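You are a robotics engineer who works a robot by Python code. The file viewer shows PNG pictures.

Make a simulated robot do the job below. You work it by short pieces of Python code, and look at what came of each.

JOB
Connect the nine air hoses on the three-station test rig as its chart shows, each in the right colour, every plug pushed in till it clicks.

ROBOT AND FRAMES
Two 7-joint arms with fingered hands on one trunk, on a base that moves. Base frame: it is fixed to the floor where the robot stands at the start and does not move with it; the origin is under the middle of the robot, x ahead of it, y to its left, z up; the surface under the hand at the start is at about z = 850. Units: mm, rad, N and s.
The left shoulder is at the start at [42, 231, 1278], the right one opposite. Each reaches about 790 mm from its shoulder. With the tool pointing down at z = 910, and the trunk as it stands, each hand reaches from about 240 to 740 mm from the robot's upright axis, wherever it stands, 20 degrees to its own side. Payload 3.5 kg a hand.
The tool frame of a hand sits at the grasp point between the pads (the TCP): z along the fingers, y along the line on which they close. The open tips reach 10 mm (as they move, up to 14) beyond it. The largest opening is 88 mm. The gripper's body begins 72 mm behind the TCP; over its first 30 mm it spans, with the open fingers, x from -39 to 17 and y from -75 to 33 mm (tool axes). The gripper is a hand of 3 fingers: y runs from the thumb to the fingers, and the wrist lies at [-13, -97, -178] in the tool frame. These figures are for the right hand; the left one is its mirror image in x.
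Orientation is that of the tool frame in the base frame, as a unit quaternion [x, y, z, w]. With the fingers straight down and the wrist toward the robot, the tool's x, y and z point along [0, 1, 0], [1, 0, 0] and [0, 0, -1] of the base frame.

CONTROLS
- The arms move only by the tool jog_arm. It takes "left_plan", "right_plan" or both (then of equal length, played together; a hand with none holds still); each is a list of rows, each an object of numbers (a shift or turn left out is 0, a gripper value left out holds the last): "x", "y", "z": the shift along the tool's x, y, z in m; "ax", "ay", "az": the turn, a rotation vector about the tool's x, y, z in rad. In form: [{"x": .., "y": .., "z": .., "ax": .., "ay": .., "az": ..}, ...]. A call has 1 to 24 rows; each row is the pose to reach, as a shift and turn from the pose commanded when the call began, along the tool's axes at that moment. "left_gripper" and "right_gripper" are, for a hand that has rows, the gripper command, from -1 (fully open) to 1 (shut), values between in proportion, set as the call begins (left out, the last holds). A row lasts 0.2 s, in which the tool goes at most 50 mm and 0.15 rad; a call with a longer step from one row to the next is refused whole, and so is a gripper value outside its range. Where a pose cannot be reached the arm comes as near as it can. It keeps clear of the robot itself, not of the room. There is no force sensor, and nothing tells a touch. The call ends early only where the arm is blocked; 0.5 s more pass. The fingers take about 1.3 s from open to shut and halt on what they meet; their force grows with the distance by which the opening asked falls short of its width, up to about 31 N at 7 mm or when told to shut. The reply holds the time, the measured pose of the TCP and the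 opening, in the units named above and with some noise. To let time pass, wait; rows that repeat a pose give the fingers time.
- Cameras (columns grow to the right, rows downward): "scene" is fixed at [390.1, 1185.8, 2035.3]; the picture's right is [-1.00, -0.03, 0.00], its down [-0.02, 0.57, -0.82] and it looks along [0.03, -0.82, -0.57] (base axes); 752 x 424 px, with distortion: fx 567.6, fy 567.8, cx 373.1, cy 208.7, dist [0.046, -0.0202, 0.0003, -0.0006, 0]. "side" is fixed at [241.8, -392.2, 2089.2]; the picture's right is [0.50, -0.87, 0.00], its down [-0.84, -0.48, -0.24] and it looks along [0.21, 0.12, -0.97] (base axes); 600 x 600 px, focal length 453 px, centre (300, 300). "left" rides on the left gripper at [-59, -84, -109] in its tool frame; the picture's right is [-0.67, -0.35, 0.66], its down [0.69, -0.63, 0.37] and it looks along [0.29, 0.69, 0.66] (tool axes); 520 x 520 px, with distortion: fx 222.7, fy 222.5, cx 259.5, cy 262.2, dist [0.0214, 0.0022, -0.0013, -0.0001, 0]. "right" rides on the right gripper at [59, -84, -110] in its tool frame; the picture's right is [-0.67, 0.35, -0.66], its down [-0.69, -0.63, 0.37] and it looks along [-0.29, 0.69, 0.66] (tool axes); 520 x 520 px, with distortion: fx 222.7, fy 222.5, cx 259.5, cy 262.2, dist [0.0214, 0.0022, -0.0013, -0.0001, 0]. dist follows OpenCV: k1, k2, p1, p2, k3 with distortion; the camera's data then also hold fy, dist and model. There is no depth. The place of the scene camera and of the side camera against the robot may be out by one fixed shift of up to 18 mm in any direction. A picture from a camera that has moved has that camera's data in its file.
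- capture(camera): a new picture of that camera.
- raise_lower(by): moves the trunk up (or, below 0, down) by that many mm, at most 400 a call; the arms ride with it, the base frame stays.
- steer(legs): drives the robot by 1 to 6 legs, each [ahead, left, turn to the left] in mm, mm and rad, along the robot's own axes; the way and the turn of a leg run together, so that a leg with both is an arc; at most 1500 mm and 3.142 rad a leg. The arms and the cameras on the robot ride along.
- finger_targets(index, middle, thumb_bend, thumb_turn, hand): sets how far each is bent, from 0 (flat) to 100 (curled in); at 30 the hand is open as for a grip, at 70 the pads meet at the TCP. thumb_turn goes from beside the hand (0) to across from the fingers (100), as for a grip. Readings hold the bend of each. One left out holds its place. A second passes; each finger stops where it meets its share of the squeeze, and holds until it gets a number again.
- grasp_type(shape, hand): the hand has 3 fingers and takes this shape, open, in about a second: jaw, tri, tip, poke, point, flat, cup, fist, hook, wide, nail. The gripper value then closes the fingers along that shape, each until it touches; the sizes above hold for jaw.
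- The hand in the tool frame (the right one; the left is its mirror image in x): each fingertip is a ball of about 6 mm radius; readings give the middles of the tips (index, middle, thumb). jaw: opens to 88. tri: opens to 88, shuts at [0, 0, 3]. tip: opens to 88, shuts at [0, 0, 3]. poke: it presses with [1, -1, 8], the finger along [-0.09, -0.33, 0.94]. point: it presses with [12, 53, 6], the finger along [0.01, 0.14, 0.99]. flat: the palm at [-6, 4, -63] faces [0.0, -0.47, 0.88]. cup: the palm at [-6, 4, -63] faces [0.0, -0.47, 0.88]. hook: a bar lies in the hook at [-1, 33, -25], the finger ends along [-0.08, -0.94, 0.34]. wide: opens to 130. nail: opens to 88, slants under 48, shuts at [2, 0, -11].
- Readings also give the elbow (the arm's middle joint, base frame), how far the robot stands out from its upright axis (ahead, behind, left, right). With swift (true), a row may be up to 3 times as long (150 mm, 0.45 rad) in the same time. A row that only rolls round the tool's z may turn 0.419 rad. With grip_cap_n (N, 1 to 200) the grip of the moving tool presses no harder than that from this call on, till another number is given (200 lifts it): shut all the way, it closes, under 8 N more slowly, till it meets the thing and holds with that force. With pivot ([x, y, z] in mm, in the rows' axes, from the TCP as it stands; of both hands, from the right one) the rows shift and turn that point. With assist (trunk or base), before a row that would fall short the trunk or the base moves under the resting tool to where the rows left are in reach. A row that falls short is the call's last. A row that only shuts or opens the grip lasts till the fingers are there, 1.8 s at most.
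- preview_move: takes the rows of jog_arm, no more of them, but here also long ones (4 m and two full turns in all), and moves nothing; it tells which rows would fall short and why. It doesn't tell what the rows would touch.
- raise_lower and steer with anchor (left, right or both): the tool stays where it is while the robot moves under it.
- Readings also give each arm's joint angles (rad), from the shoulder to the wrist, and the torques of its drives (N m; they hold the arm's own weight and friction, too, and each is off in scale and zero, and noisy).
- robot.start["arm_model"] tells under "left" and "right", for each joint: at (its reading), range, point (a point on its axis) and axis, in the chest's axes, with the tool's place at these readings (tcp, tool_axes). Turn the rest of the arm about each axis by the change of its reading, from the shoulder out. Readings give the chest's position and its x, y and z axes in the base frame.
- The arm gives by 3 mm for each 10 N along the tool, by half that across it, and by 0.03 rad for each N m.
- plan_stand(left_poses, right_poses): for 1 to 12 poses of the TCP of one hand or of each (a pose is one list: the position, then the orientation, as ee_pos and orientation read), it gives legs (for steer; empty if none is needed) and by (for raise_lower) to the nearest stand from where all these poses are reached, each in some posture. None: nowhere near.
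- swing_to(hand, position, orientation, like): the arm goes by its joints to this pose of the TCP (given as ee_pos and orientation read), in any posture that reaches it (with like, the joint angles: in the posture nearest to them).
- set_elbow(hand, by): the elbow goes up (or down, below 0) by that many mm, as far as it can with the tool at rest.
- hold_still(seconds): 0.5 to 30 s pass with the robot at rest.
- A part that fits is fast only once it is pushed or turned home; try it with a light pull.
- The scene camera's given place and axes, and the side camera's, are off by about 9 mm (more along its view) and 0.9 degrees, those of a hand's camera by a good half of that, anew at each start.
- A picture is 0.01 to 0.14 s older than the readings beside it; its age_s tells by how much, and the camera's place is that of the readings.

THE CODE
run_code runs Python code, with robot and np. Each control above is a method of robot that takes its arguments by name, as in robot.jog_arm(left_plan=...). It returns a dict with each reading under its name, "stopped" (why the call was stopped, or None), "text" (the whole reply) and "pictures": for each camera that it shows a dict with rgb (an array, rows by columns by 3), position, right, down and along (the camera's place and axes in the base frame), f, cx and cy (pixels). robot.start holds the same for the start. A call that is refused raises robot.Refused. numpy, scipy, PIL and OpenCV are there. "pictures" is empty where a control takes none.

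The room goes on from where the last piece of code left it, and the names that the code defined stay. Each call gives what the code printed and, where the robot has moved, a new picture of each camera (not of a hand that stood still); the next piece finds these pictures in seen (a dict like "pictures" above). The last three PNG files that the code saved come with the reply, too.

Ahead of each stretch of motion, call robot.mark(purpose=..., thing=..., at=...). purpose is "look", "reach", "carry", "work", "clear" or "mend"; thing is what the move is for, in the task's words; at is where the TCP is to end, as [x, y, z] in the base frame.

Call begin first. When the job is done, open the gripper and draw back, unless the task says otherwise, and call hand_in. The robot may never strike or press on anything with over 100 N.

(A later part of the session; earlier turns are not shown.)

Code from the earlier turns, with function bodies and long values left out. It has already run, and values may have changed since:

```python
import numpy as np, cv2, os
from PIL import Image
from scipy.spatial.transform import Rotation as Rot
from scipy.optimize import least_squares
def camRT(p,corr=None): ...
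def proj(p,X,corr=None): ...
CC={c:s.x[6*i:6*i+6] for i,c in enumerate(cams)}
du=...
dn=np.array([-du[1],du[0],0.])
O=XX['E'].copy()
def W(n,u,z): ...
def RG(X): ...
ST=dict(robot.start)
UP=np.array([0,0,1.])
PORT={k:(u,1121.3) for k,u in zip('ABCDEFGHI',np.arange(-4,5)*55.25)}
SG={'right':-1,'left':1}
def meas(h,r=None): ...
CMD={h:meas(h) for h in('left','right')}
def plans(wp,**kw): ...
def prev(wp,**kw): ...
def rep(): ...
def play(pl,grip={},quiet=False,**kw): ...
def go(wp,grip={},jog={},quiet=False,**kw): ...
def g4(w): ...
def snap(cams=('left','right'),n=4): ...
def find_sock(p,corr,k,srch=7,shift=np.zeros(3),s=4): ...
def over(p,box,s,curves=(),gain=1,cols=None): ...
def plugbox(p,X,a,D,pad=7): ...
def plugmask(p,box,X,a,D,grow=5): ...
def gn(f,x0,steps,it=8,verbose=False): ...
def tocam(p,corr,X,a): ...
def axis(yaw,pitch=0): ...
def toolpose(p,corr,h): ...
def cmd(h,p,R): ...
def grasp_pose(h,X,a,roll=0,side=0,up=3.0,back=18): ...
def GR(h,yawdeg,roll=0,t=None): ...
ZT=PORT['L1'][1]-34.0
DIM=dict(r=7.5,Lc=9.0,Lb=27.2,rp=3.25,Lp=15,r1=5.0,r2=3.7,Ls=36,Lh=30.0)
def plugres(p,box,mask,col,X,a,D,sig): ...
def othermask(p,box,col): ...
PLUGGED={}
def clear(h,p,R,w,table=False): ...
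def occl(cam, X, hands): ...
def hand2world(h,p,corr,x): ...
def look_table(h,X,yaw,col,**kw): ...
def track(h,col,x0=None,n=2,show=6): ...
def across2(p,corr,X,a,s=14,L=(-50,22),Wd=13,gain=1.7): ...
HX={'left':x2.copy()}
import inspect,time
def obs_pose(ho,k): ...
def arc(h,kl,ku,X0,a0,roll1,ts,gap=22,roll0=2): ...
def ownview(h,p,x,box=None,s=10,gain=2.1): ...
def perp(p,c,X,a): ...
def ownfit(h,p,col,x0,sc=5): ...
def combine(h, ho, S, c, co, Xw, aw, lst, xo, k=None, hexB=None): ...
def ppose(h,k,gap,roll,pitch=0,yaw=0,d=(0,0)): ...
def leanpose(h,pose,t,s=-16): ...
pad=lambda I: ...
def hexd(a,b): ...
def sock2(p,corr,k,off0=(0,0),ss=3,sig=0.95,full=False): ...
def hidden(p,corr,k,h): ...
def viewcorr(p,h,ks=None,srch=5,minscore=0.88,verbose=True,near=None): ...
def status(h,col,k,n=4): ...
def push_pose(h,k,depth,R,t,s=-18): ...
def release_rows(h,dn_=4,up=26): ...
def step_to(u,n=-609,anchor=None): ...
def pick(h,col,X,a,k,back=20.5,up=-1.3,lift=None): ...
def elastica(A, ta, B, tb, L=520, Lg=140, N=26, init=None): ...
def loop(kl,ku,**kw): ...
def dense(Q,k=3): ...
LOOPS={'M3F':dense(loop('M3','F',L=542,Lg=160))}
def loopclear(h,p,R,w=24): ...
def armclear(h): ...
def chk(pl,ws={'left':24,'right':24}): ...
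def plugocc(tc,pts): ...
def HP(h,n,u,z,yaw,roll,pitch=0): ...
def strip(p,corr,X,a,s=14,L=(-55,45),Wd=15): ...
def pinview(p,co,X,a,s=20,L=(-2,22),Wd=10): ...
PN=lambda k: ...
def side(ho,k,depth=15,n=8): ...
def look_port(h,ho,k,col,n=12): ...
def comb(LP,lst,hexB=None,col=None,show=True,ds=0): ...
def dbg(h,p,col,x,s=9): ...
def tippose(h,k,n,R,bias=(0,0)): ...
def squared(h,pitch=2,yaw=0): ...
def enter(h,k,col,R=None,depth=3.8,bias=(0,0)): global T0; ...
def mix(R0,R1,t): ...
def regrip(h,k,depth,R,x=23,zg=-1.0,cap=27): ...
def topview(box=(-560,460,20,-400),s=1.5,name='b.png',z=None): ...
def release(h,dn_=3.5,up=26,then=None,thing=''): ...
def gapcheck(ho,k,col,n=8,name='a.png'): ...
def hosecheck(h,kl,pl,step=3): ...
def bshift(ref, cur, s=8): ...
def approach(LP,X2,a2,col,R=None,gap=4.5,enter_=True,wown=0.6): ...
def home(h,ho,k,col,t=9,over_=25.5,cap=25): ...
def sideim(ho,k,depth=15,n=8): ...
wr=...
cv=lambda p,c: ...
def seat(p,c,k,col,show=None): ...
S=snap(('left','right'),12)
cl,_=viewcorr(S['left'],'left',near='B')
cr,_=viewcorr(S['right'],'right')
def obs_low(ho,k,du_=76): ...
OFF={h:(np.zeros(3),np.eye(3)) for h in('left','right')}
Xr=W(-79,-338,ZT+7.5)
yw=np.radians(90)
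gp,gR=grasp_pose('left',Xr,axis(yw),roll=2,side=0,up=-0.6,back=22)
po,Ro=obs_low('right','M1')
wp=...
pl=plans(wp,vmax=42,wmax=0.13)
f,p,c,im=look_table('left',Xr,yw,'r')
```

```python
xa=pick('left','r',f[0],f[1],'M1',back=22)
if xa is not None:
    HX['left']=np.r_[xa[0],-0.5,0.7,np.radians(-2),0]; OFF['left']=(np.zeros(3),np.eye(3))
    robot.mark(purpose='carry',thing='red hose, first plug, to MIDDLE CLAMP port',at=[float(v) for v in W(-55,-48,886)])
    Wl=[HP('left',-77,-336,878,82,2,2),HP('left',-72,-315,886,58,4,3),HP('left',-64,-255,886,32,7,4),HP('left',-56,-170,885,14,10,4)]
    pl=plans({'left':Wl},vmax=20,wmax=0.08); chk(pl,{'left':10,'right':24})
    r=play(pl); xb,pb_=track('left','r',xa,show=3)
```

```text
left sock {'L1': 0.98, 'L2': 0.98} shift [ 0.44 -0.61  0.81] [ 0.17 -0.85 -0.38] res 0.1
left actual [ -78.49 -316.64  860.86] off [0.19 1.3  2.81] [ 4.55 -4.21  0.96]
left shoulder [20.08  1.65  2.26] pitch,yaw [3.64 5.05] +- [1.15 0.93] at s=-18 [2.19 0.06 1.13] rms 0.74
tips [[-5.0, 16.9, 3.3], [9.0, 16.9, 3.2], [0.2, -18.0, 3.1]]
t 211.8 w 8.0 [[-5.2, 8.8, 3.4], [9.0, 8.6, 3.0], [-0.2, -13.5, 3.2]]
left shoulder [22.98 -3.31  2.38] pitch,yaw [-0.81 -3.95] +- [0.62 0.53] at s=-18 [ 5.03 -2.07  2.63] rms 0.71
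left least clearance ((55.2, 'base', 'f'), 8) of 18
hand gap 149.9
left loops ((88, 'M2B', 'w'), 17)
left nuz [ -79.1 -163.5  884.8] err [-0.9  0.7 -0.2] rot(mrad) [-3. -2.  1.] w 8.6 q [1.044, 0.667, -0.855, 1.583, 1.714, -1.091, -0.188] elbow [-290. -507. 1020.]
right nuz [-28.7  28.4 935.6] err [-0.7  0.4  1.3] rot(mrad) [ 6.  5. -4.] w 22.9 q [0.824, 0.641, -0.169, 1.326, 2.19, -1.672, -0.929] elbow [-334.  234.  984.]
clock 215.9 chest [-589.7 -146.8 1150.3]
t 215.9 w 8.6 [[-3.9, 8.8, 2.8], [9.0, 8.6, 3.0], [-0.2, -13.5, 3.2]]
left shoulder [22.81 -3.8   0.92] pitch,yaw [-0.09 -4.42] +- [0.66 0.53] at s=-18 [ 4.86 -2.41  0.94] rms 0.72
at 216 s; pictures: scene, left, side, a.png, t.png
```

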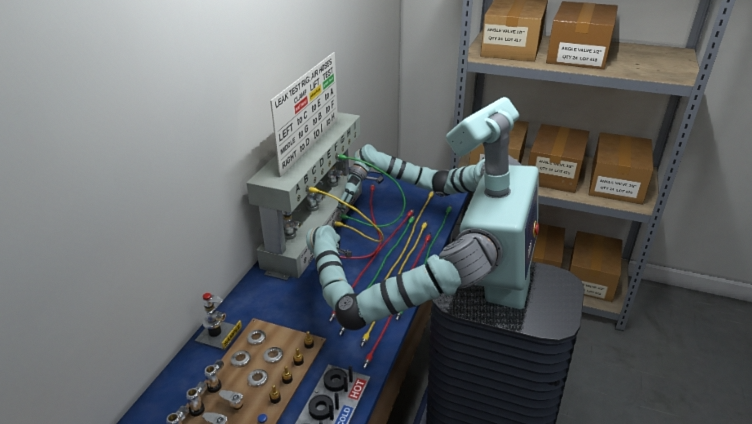

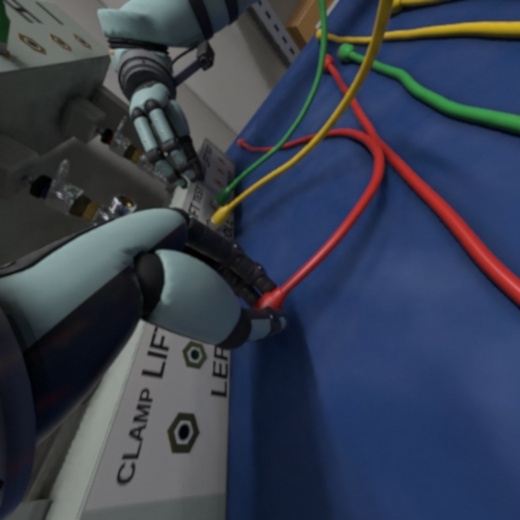

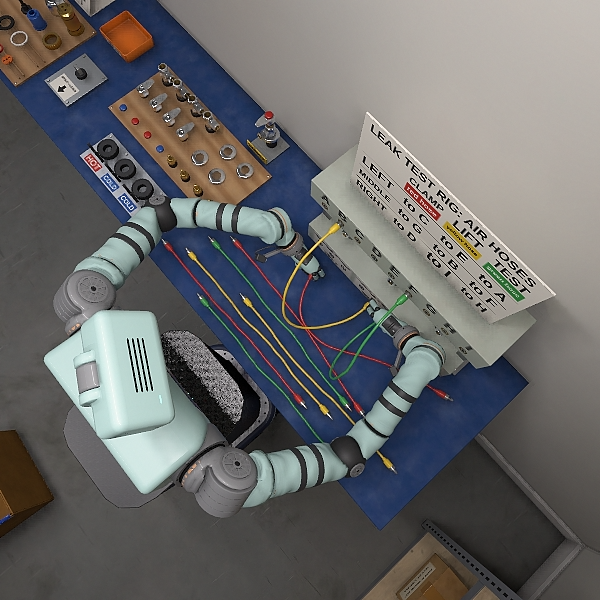

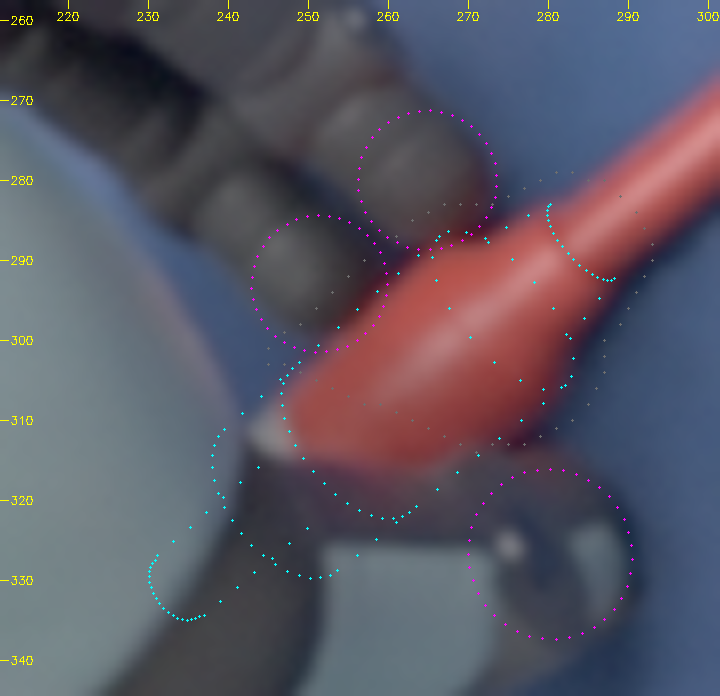

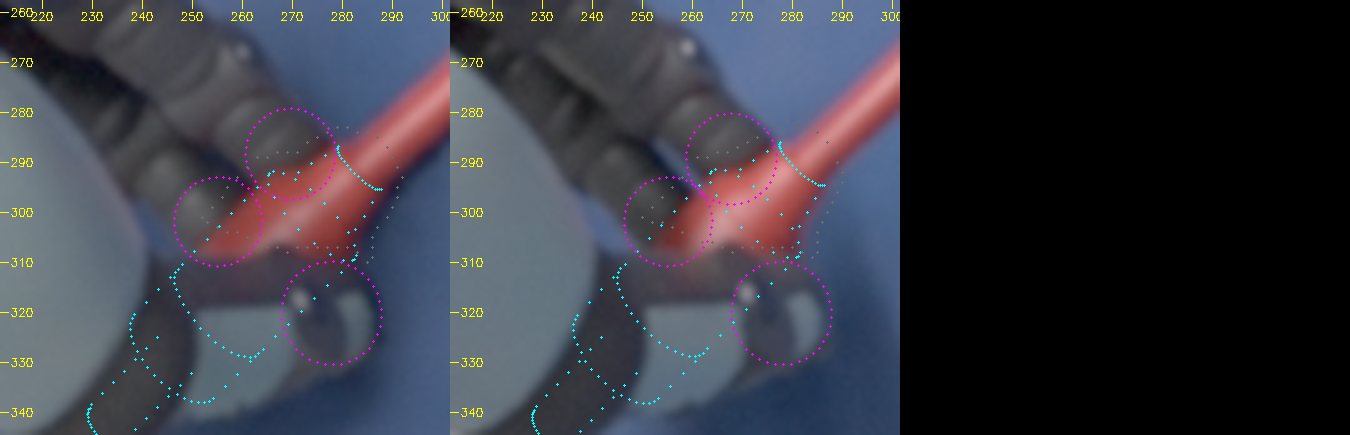

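```python
HX['left']=np.r_[22.9,-3.2,1.0,np.radians(-1),np.radians(-4.5)]
Wl=[HP('left',-42,-85,885,3,11,4),ppose('left','M1',15,12,4)]
pl=plans({'left':Wl},vmax=16,wmax=0.06); chk(pl,{'left':10,'right':24}); r=play(pl)
LP=look_port('left','right','M1','r'); print(armclear('left'),clear('left',*tippose('left','M1',4,CMD['left'][1]),9)[:3])
```

```text
left least clearance ((20.2, 'lever-170', 'w'), 9) of 10
hand gap 30.3
left loops ((24, 'M2B', 'f'), 9)
left nuz [-52.8 -45.7 885. ] err [ 0.3  1.2 -0.3] rot(mrad) [-2. -2.  5.] w 8.7 q [1.26, 0.255, -0.838, 1.0, 1.948, -1.241, -0.66] elbow [-257. -370. 1040.]
right nuz [-29.1  29.1 935.4] err [-1.1  1.1  1.1] rot(mrad) [ 8.  5. -3.] w 22.9 q [0.824, 0.641, -0.169, 1.328, 2.19, -1.672, -0.929] elbow [-334.  234.  984.]
clock 218.8 chest [-589.6 -146.7 1151. ]
no sockets
right sock {'A': 0.98, 'C': 0.94, 'D': 0.95, 'M1': 0.96} shift [ 0.27 -0.82 -0.09] [-0.38  0.93  0.27] res 0.7
left actual [-52.45 -45.34 883.36] off [ 0.63  1.59 -1.96] [3.94 0.58 6.34]
tip [-14.37 -46.65 884.39] port [-48.  886.3] axis [-0.3  4. ]
left shoulder [22.96 -3.11  0.67] pitch,yaw [ 0.92 -4.61] +- [0.5  0.17] at s=-18 [ 5.02 -1.66  0.39] rms 0.76
own-perp change at tip -0.05 e [-0.05  0.65  0.76] cross e [ 0.06  0.47 -0.88]
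[(35, 'M2B'), (198, 'M3F')] [(1.2, 'lever-170', 'w'), (17.2, 'beam', 'w'), (17.9, 'base', 'f')]
at 219 s; pictures: scene, left, side, a.png
```

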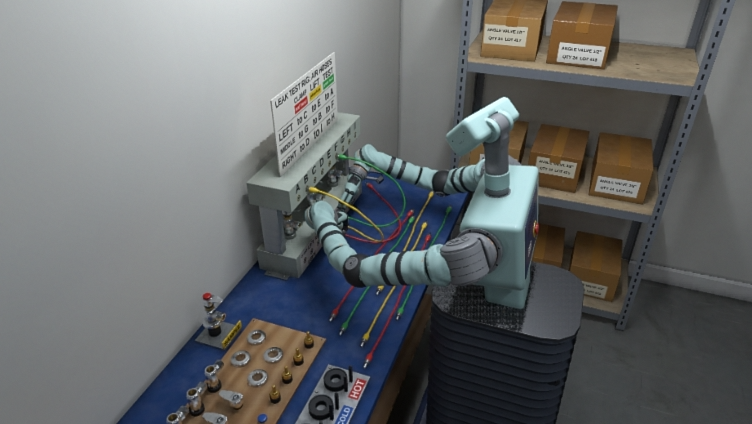

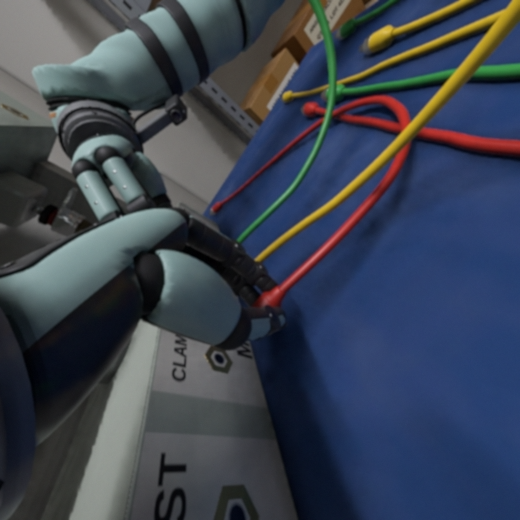

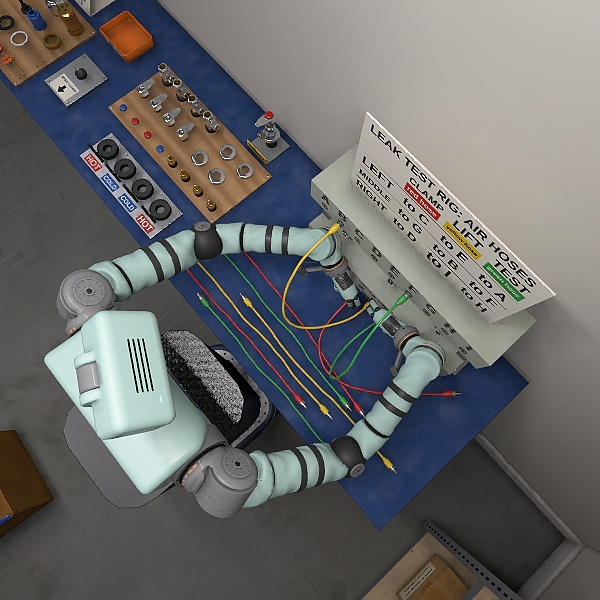

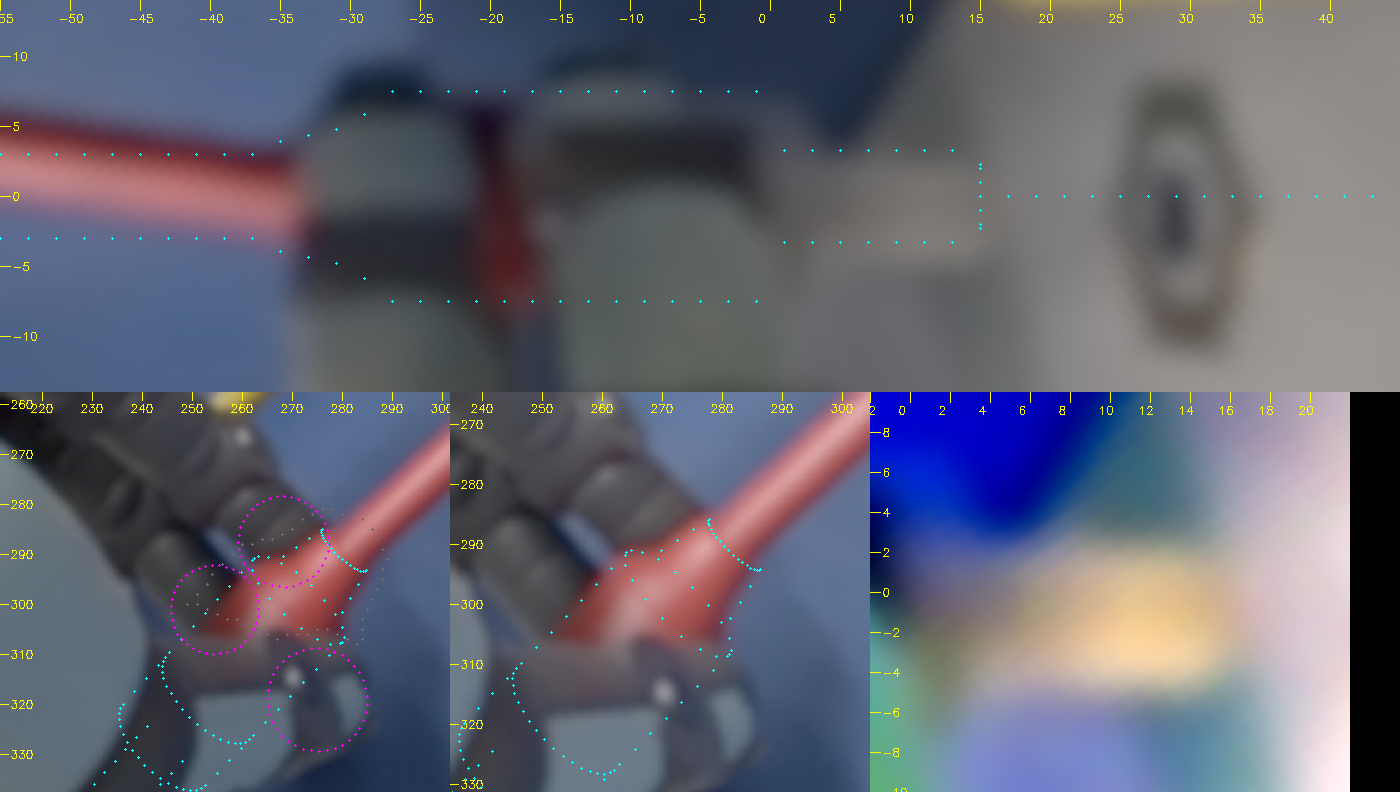

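```python
_poly=np.array([(0,262),(100,215),(185,203),(225,228),(272,268),(292,300),(292,326),(280,340),(254,346),(240,355),(218,354),(190,344),(140,326),(100,375),(60,420),(25,450),(5,520),(0,520)])
HM={}
for h in('left','right'):
    m=np.zeros((520,520),np.uint8); cv2.fillPoly(m,[_poly.astype(np.int32)],1); HM[h]=(m if h=='left' else m[:,::-1])>0
src=inspect.getsource(sock2)
src=src.replace("    if box[0]<0 or box[1]<0 or box[2]>Wd or box[3]>H or box[2]-box[0]>130 or box[3]-box[1]>130: return None\n",
"""    q0=proj(p,W(0,u+off0[0],z+off0[1]),corr)
    if box[2]-box[0]>150 or box[3]-box[1]>150 or not(2<q0[0]<Wd-3 and 2<q0[1]<H-3): return None
    box=(max(box[0],0),max(box[1],0),min(box[2],Wd),min(box[3],H)); ok=np.ones((box[3]-box[1],box[2]-box[0]),bool)
    if p.get('cam') in HM and p['st'][p['cam']+'_width']<14:
        if HM[p['cam']][int(q0[1]),int(q0[0])]: return None
        ok=~HM[p['cam']][box[1]:box[3],box[0]:box[2]]
    if box[3]==H: ok[-2:]=False
""").replace("np.ones((3,3),np.uint8))>0\n","np.ones((3,3),np.uint8))>0; mask&=ok\n")
SRC={'sock2':src}; exec(src)
def viewcorr(p,h,ks=None,srch=5,minscore=0.88,verbose=True,near=None):
    o={}; shut=p['st'][h+'_width']<14
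    for k in (ks or PORT):
        if k in PLUGGED: continue
        hs=[(g,*meas(g,p['st']),max(p['st'][g+'_width'],8)) for g in('left','right') if not(g==h and shut)]; u,z=PORT[k]
        if occl(camRT(p,CC[h])[1],np.array([W(0,u+a,z+b) for a,b in((0,0),(9,0),(-9,0),(0,10),(0,-10))]),hs).min()<-2.5: continue
        f0=find_sock(p,CC[h],k,srch=srch); f=sock2(p,CC[h],k,f0['off'] if f0 and f0['score']>0.8 else (0,0))
        if f and f['score']>minscore and f['size']>6 and np.abs(f['off']).max()<9: o[k]=f
    if not o: print('no sockets'); return CC[h].copy(),o
    pts=np.array([W(0,*PORT[k]) for k in o]); uv=np.array([f['uv'] for f in o.values()])
    sg=np.array([max(0.12,f['size']*0.005)*(1+max(0,0.96-f['score'])*25) for f in o.values()])
    if near is not None: sg=sg*(1+np.linalg.norm(pts-W(0,*PORT[near]),axis=1)/150)
    s=least_squares(lambda e:np.r_[((proj(p,pts,CC[h]+e)-uv)/sg[:,None]).ravel(),e[:3]/1.2,e[3:]/0.003],np.zeros(6),loss='soft_l1',x_scale=[1,1,1,.003,.003,.003])
    R,t=camRT(p)
    if verbose: print(h,'sock',{k:round(f['score'],2) for k,f in o.items()},'shift',RG(O+R@s.x[:3]),s.x[3:]*1000,'res',np.abs(s.fun[:-6]).max().round(1))
    return CC[h]+s.x,o
LP=look_port('left','right','M1','r')
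p=LP['S']['left']; im=p['rgb'].copy(); im[HM['left']]=im[HM['left']]//2+np.array([60,0,0],np.uint8); Image.fromarray(im).save('b.png')
```

```text
left sock {'M1': 0.96} shift [0.53 0.54 1.22] [ 0.35 -0.89  0.44] res 0.1
right sock {'A': 0.98, 'C': 0.94, 'D': 0.95, 'M1': 0.96} shift [ 0.27 -0.82 -0.09] [-0.38  0.94  0.26] res 0.7
left actual [-51.86 -44.72 884.7 ] off [ 1.22  2.2  -0.62] [3.17 1.3  6.25]
tip [-13.79 -46.03 885.75] port [-48.  886.3] axis [-0.3  4.1]
left shoulder [22.7  -3.27 -0.31] pitch,yaw [-0.81 -4.84] +- [0.5  0.17] at s=-18 [ 4.76 -1.75 -0.05] rms 0.77
own-perp change at tip 0.63 e [-0.05  0.65  0.76] cross e [ 0.07  0.47 -0.88]
at 219 s; pictures: a.png, b.png
```

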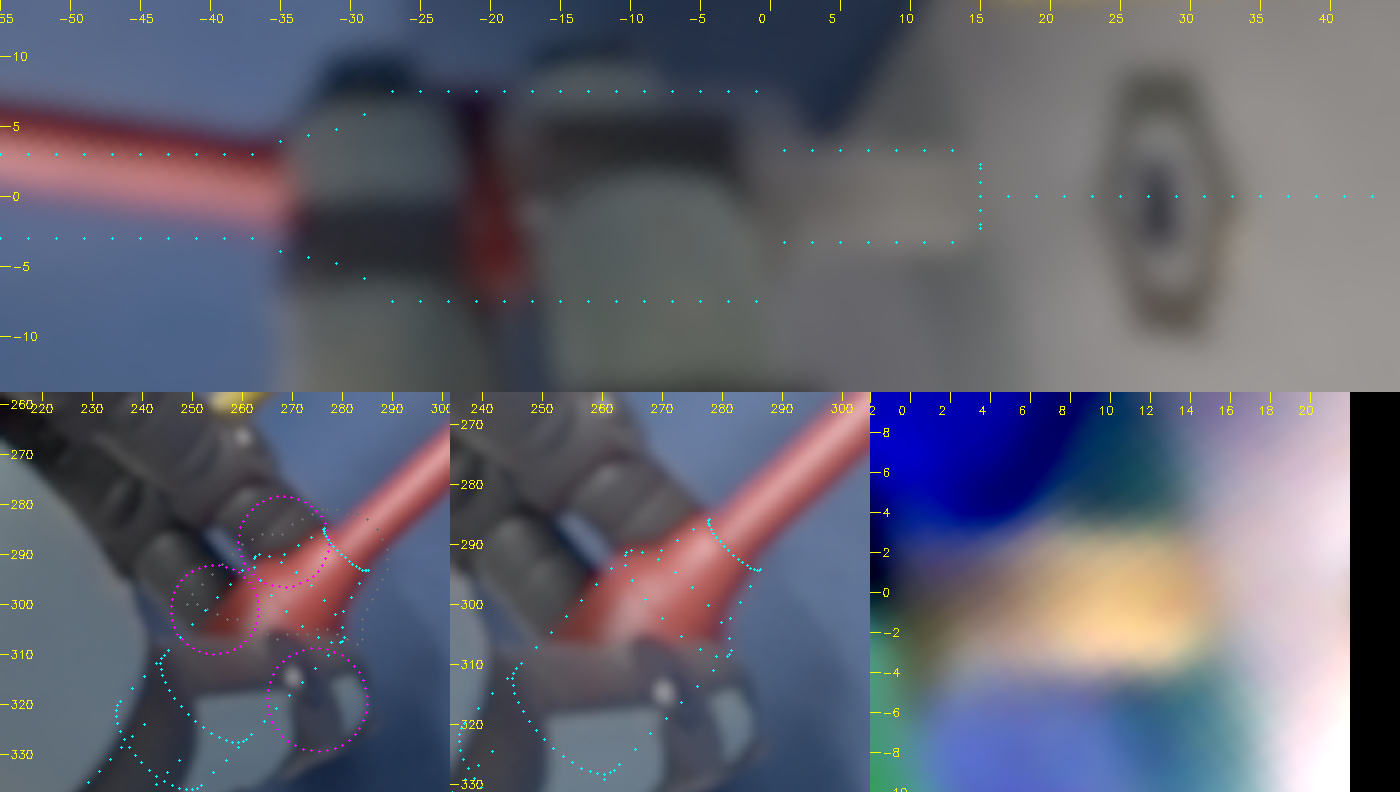

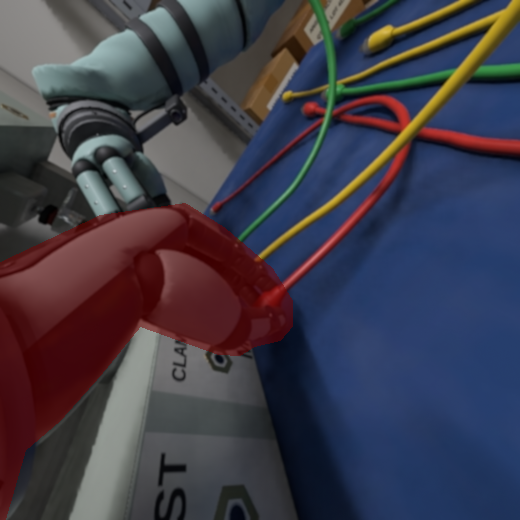

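```python
X2,a2=comb(LP,[(-36,0.7),(-20,0.1),(9,-0.35)],hexB=-0.4,col='r',show=False)
R=squared('left',5.5,2.5); print(clear('left',*tippose('left','M1',4,R),9)[:2])
bias=approach(LP,X2,a2,'r',R=R)
```

```text
socket predicted -0.51 seen -0.4
own offs [[-29.86, 0.94], [-9.69, 0.8], [10.48, 0.67]] HX [22.94 -2.64  0.52] [-2.  -5.7] tip [-13.85 -45.95 886.52] axis [-1.8  4.8]
left shoulder [23.43 -2.44  1.33] pitch,yaw [-0.99 -5.77] +- [0.57 0.17] at s=-18 [ 5.52 -0.63  1.64] rms 0.74
socket predicted -0.51 seen -0.4
own offs [[-29.88, 0.95], [-9.93, 0.6], [10.09, 0.25]] HX [22.91 -2.96  0.61] [-1.8 -6.4] tip [-13.84 -46.4  886.29] axis [-2.3  4.5]
[(5.5, 'lever-170', 'w'), (18.3, 'plugM2', 'f')]
left actual [-43.42 -47.35 885.53] off [0.54 1.07 0.88] [ 2.43 -3.96  0.77]
left shoulder [23.62 -2.82  1.73] pitch,yaw [-0.36 -6.41] +- [0.55 0.17] at s=-18 [ 5.73 -0.81  1.84] rms 0.75
cross shift 1.12 along 1.50 match 0.97; own -0.77; tip [ -5.04 -48.44 886.61] port [-48.  886.3]
left shoulder [23.39 -3.04 -0.28] pitch,yaw [-3.79 -6.56] +- [0.58 0.17] at s=-18 [ 5.55 -0.98  0.9 ] rms 0.6
hand pushes (n,u,z) [ 1.34 -1.22  0.3 ] res [ 0.39 -0.06 -0.2   0.39 -0.07 -0.03 -0.07]
TCP [-36.4 -46.9 885.3] lag [-1.9 -0.   0.1] depth 2.3 tip [-48.8 888.7] w 8.6 [[-5.9, 9.1, 2.7], [9.2, 9.4, 2.9], [-0.1, -11.6, 2.1]]
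at 221 s; pictures: scene, left, side, b.png, t.png, a.png
```

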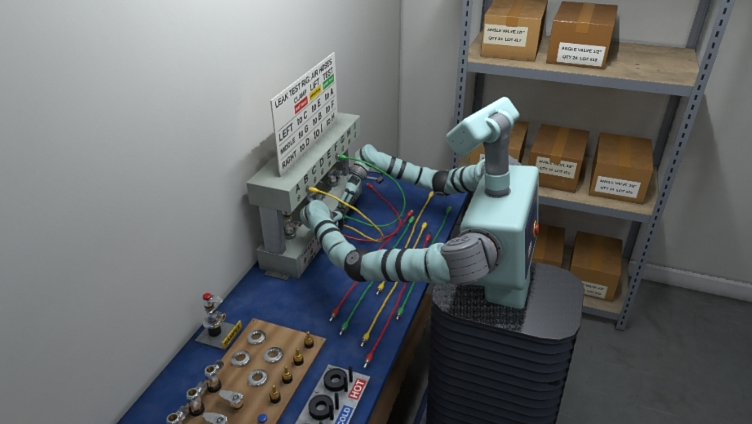

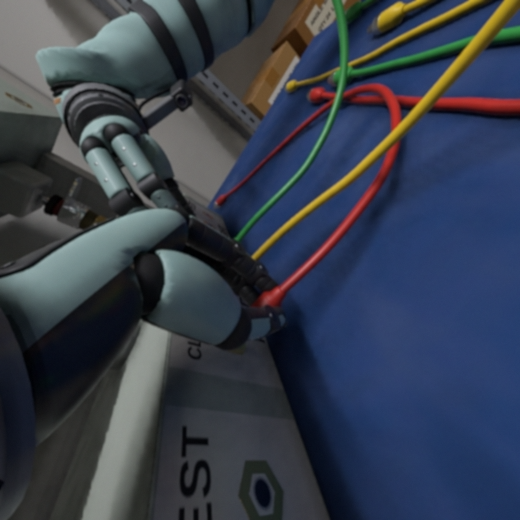

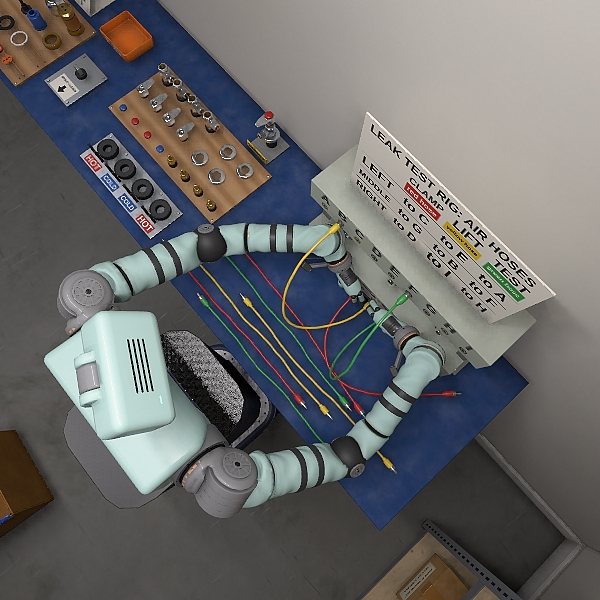

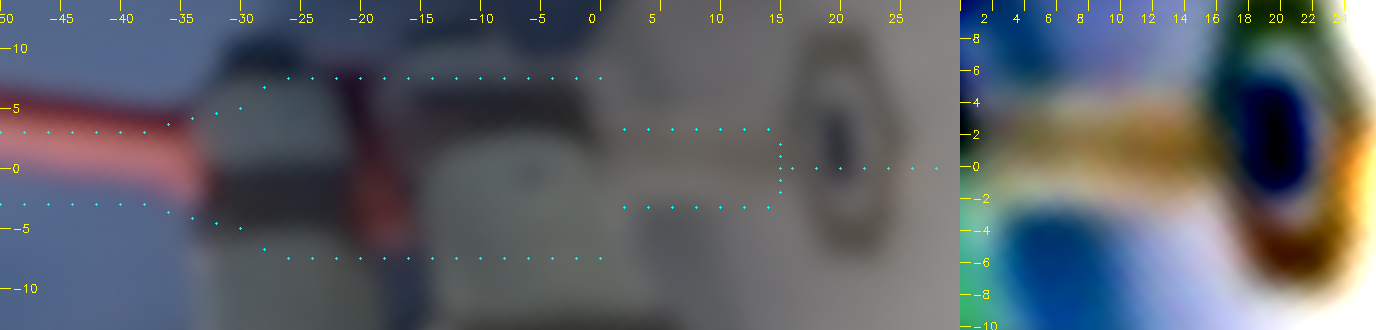

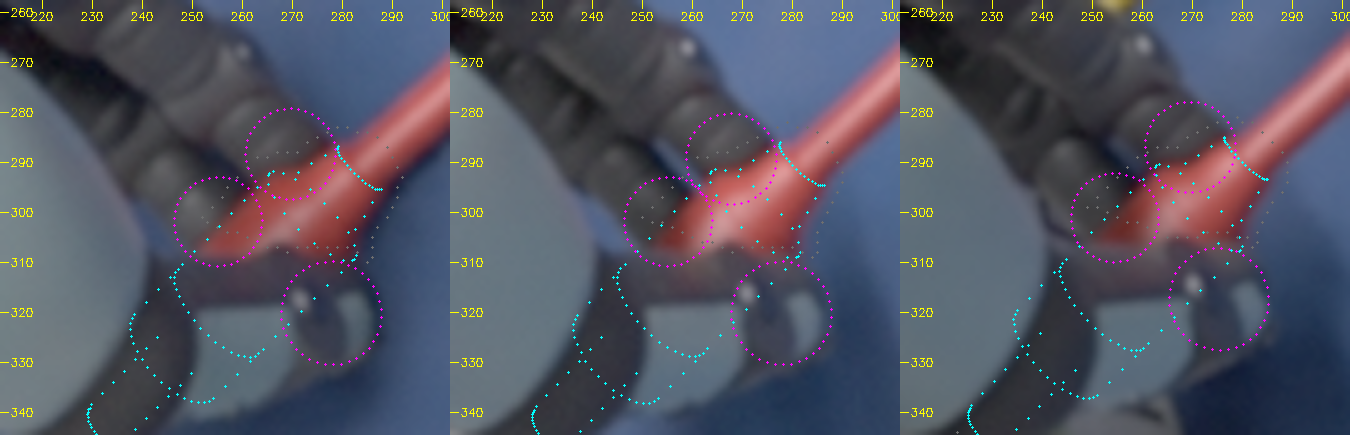

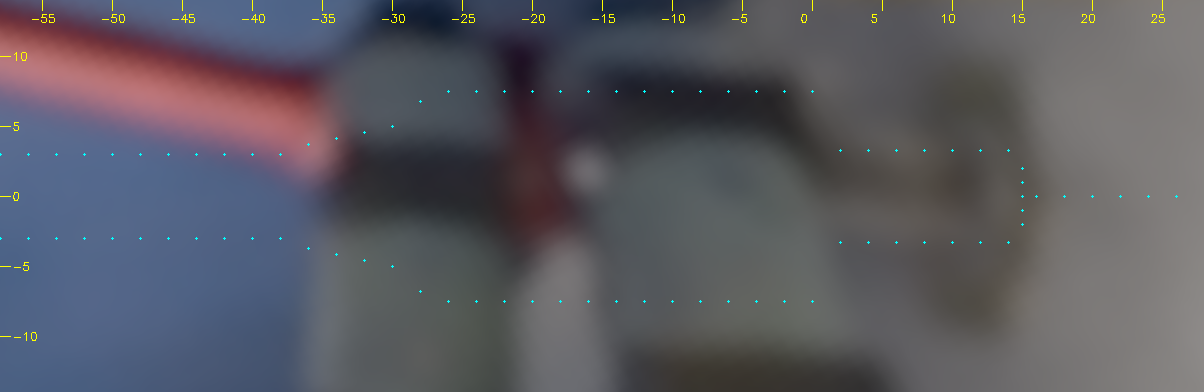

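```python
def push1(h,k,col,t=9,over_=25.5,cap=25,yaw=0,f0=0.5):
    R=OFF[h][1]@CMD[h][1]; Ry=lambda f:Rot.from_rotvec(UP*np.radians(yaw*f)).as_matrix()@R
    Q=lambda d,f:push_pose(h,k,d,Ry(f),t*f)
    cl=[clear(h,*Q(d,f),9)[:3] for d,f in((9,f0),(14,0.9),(20,1))]; print(cl)
    if min([c[0] for cc in cl for c in cc if c[2]=='w']+[9])<4: print('TOO NEAR'); return None
    go({h:[cmd(h,*Q(9,f0))]},vmax=4,wmax=0.04,quiet=True)
    go({h:[cmd(h,*Q(14,0.9)),cmd(h,*Q(over_,1))]},{h:g4(1)},{'grip_cap_n':cap},vmax=4,wmax=0.04,quiet=True)
    x_=HX[h].copy(); x_[0]-=SG[h]*4; x_[3]+=np.radians(t); x_[2]+=18*np.radians(t); HX[h]=x_
    x,p,c=status(h,col,k); lag=(toolpose(p,c,h)[0]-CMD[h][0]-OFF[h][0])@dn; return 0.5*(lag+(meas(h)[0]-CMD[h][0]-OFF[h][0])@dn)
lag=push1('left','M1','r',t=8,yaw=2); A1=sideim('right','M1'); Image.fromarray(A1).save('a.png'); print(lag)
```

```text
[[(13.9, 'lever-170', 'w'), (14.9, 'base', 'f'), (20.5, 'plugM2', 'f')], [(9.9, 'base', 'f'), (20.4, 'plugM2', 'f'), (20.7, 'lever-170', 'w')], [(3.9, 'base', 'f'), (17.6, 'lever-170', 'w'), (20.3, 'plugM2', 'f')]]
left shoulder [16.08 -3.41 13.34] pitch,yaw [33.42 -5.91] +- [0.4  0.17] at s=-18 [ 1.14 -1.56  3.48] rms 2.15
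hand pushes (n,u,z) [24.55  0.17 -2.56] res [ 0.85 -2.9   1.53  0.07 -0.38 -0.36 -0.13]
TCP [-21.5 -46.1 887.7] lag [-8.6  1.2  1.2] depth 14.0 tip [-45.7 872.3] w 6.0 [[-6.2, 11.3, 3.9], [7.3, 8.8, 4.1], [-9.0, -8.6, 2.1]]
-8.712054092772341
at 224 s; pictures: scene, left, side, t.png, a.png
```

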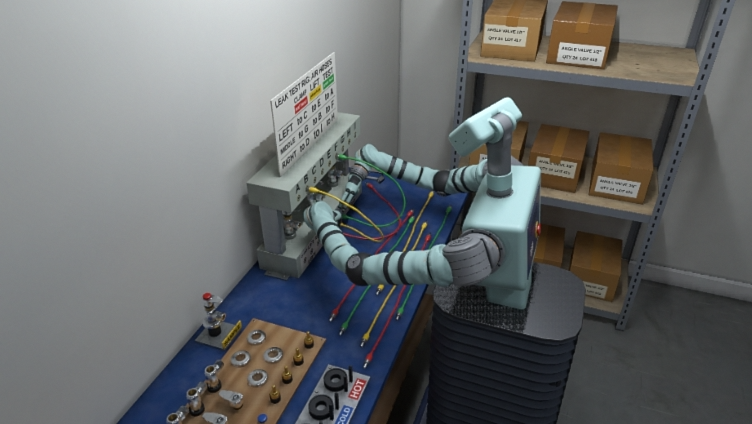

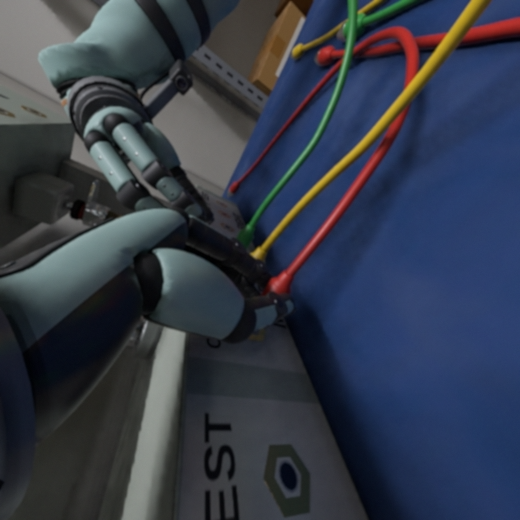

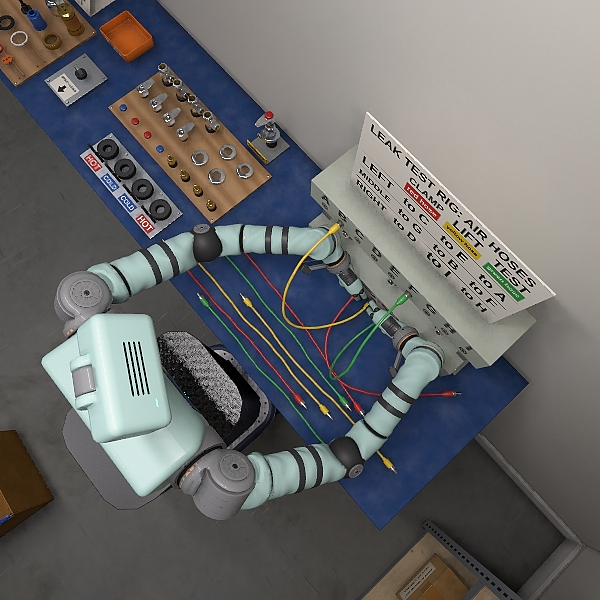

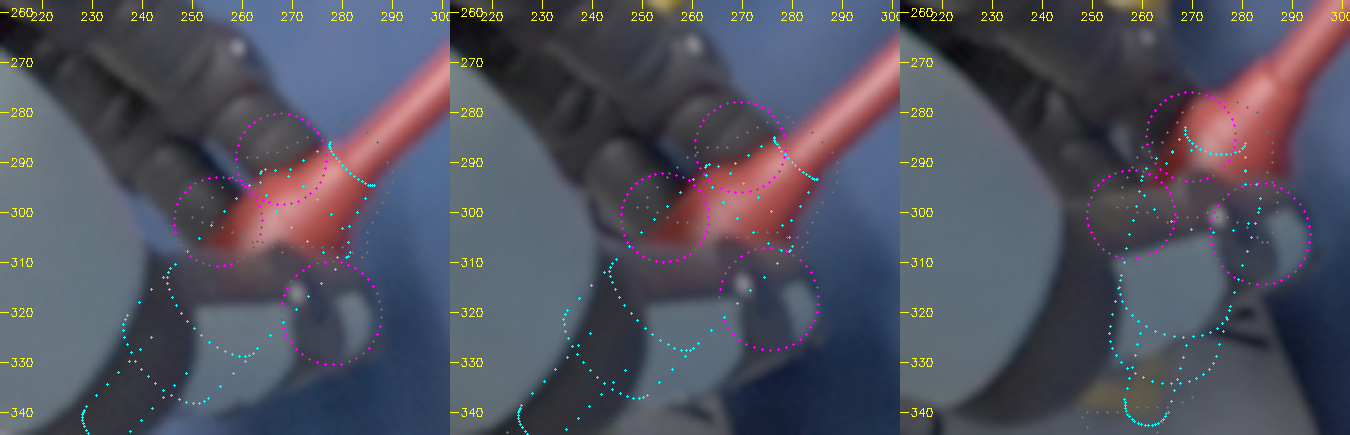

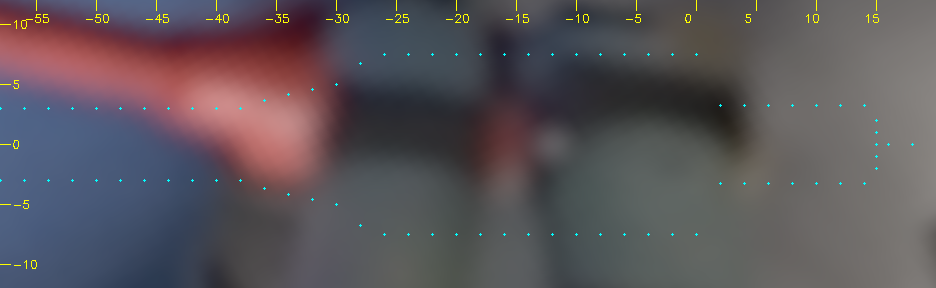

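```python
cp,cR=CMD['left']; robot.mark(purpose='mend',thing='red hose plug at MIDDLE CLAMP port',at=[float(v) for v in cp-19*dn])
go({'left':[(cp-12*dn,cR)]},vmax=6,quiet=True)
regrip('left','M1',7.5,GR('left',1,12,10),x=25.5,zg=1.0,cap=20); T0=np.array(ST['left_joint torques'])
x,p,c=status('left','r','M1'); Image.fromarray(sideim('right','M1')).save('a.png')
```

```text
shift [-8.09 -0.16 -0.4 ]
left shoulder [23.84 -0.04  4.7 ] pitch,yaw [13.67  0.87] +- [0.54 0.17] at s=-18 [ 6.35 -0.31  0.44] rms 0.69
hand pushes (n,u,z) [0. 0. 0.] res [0. 0. 0. 0. 0. 0. 0.]
TCP [-34.5 -47.6 886. ] lag [-1.4 -0.1 -0. ] depth 4.9 tip [-47.8 885. ] w 10.2 [[-5.9, 9.2, 2.9], [10.0, 12.0, 2.6], [0.4, -9.6, 1.5]]
at 228 s; pictures: scene, left, side, t.png, a.png
```

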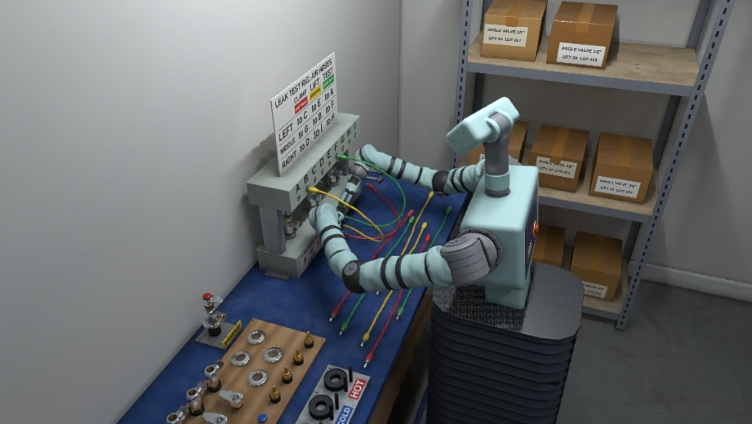

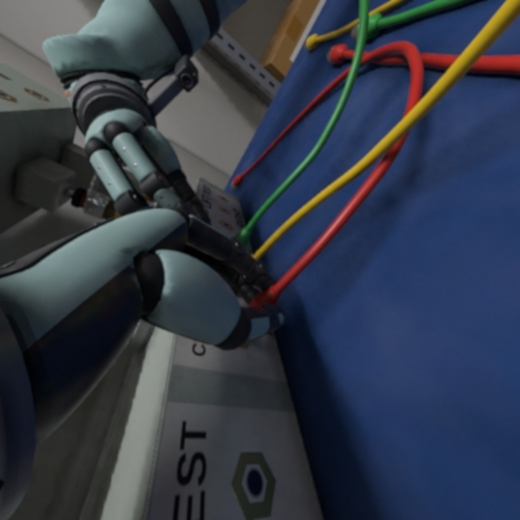

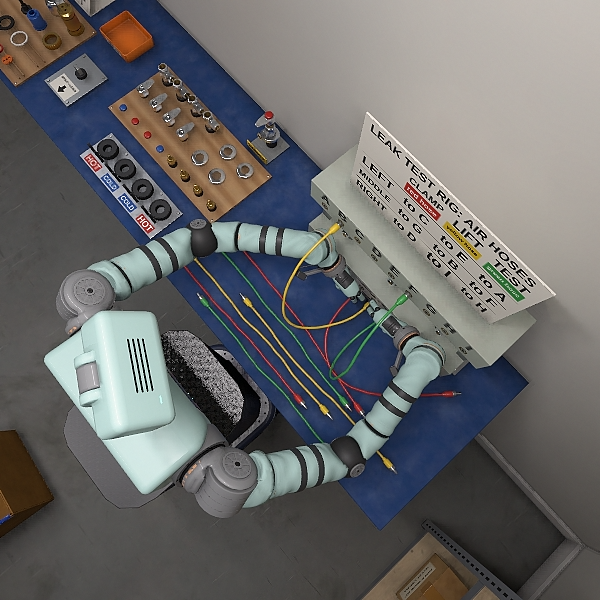

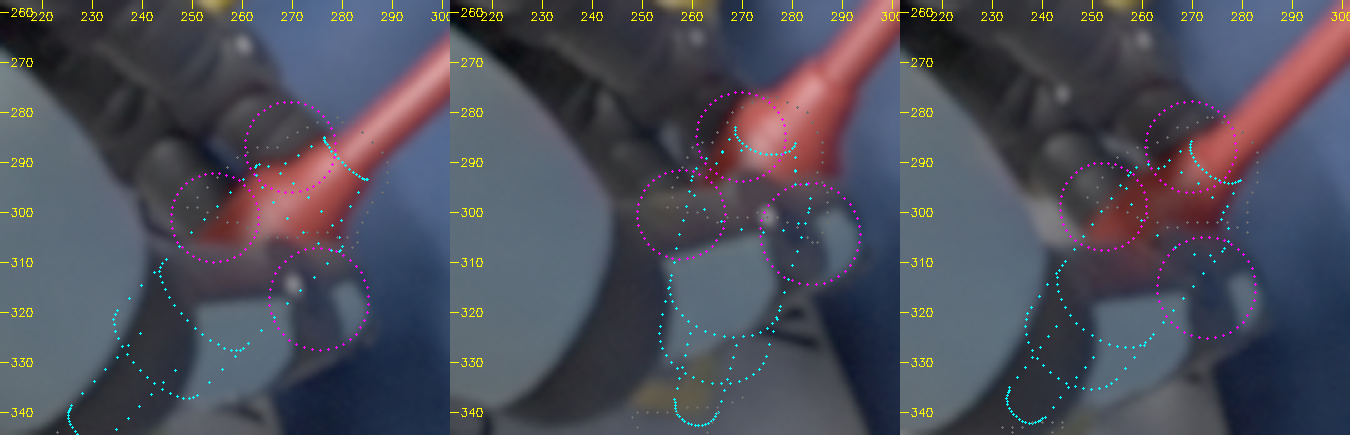

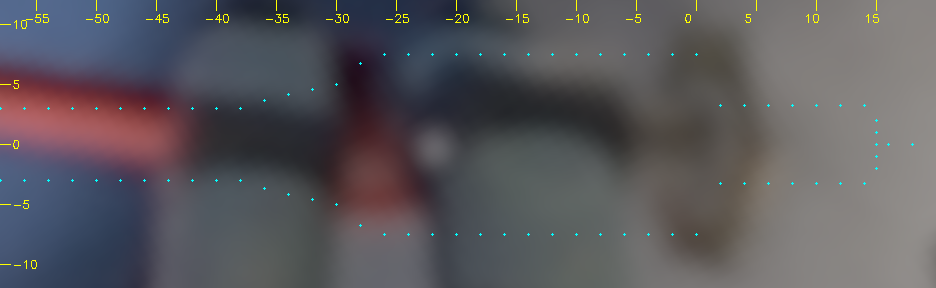

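```python
HX['left']=x.copy(); cp,cR=CMD['left']
go({'left':[(cp+7.5*dn-0.3*du+0.3*UP,cR)]},vmax=3.5,quiet=True)
x,p,c=status('left','r','M1'); A1=sideim('right','M1'); d=RG(hand2world('left',p,c,x)[0])[0]+15
if d>8:
    cp,cR=CMD['left']; go({'left':[(cp+11.5*dn,cR)]},{'left':g4(1)},{'grip_cap_n':25},vmax=3.5,quiet=True)
    HX['left'][0]-=2; x,p,c=status('left','r','M1'); A1=np.vstack([A1,sideim('right','M1')])
Image.fromarray(A1).save('a.png')
```

```text
left shoulder [22.39 -0.06  5.68] pitch,yaw [17.32  0.92] +- [0.44 0.17] at s=-18 [ 5.21 -0.35  0.32] rms 0.81
hand pushes (n,u,z) [14.61 -1.15 -0.78] res [-0.34 -2.16  1.44  0.42 -0.32 -0.25  0.02]
TCP [-30.7 -47.4 886. ] lag [-5.2  0.5 -0.4] depth 7.5 tip [-46.8 882.7] w 9.0 [[-5.9, 9.2, 2.9], [9.5, 11.7, 3.6], [0.0, -9.2, 3.1]]
at 229 s; pictures: scene, left, side, t.png, a.png
```

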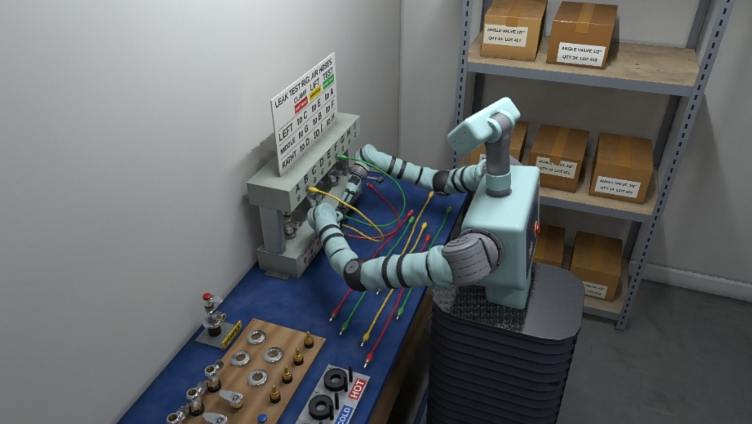

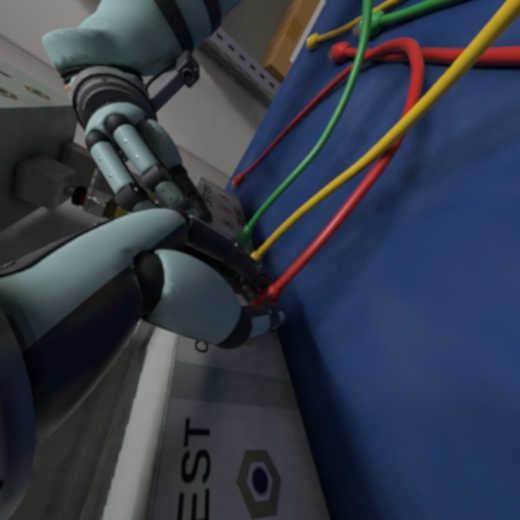

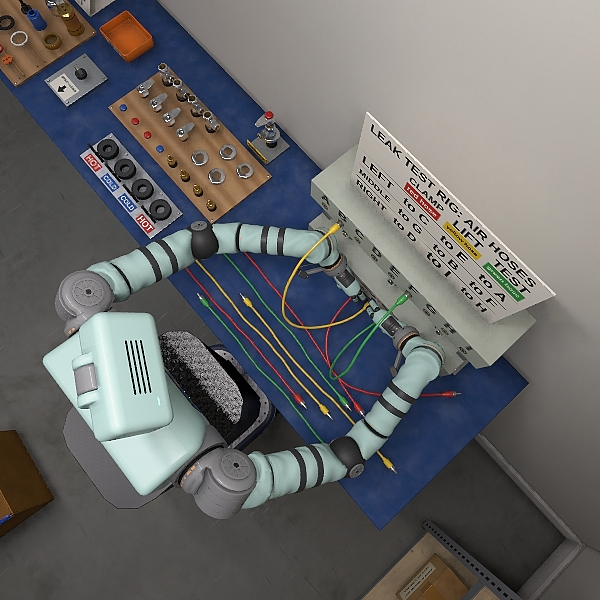

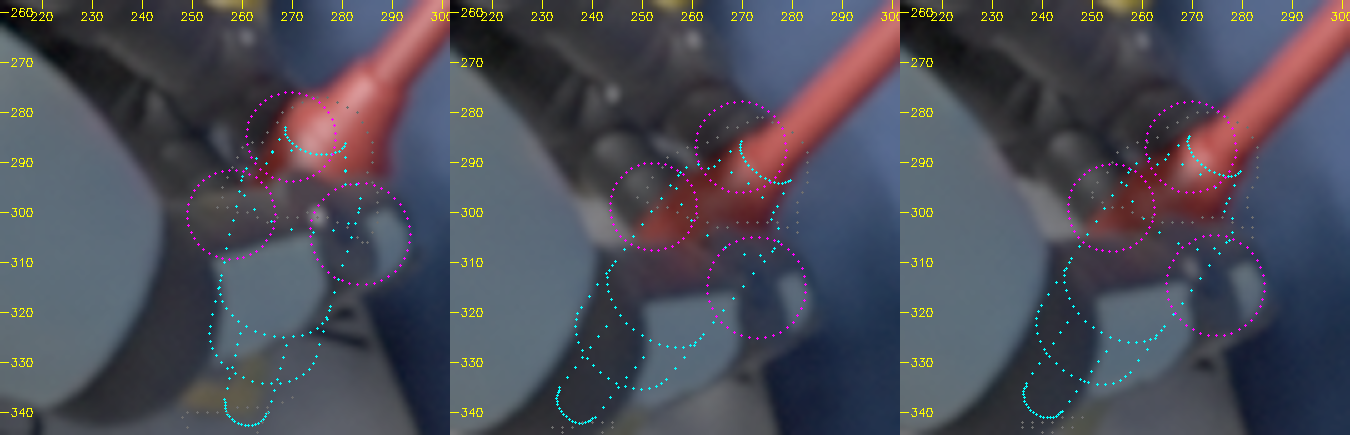

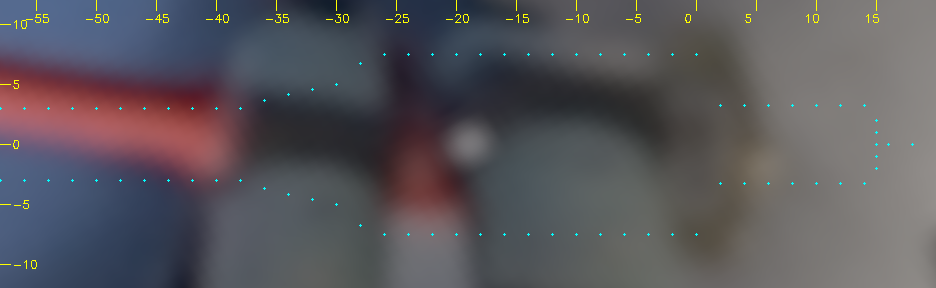

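```python
import inspect
h,ho,k,col='left','right','M1','r'
cp,cR=CMD[h]
robot.mark(purpose='work',thing='red hose plug into port '+PN(k),at=[float(v) for v in meas(h)[0]+5*dn])
go({h:[(cp+11.5*dn,cR)]},{h:g4(1)},{'grip_cap_n':25},vmax=3.5,quiet=True)
x,p,c=status(h,col,k)
Image.fromarray(sideim(ho,k)).save('a.png'); rep()
```

```text
left shoulder [15.18 -0.2  12.08] pitch,yaw [36.83  0.68] +- [0.5  0.17] at s=-18 [ 0.78 -0.42  1.29] rms 1.95
hand pushes (n,u,z) [17.86  0.06  0.78] res [ 0.03 -2.48  1.59  0.57 -0.42 -0.29 -0.01]
TCP [-20.3 -47.  885.3] lag [-6.2  0.8 -1.1] depth 14.7 tip [-44.  869.8] w 7.7 [[-7.1, 9.4, 3.3], [9.6, 9.9, 2.7], [-8.4, -9.0, 2.4]]
left nuz [-19.6 -46.1 884.4] err [-5.   2.8 -1.1] rot(mrad) [ 2. -2. -8.] w 7.7 q [1.258, 0.244, -0.824, 0.967, 1.796, -1.091, -0.679] elbow [-257. -367. 1038.]
right nuz [-29.3  29.9 936.9] err [-1.3  1.9  2.6] rot(mrad) [ 5.  1. -1.] w 22.9 q [0.829, 0.637, -0.169, 1.314, 2.19, -1.674, -0.934] elbow [-331.  233.  983.]
clock 230.2 chest [-592.3 -145.2 1149.8]
at 230 s; pictures: scene, left, side, t.png, a.png
```

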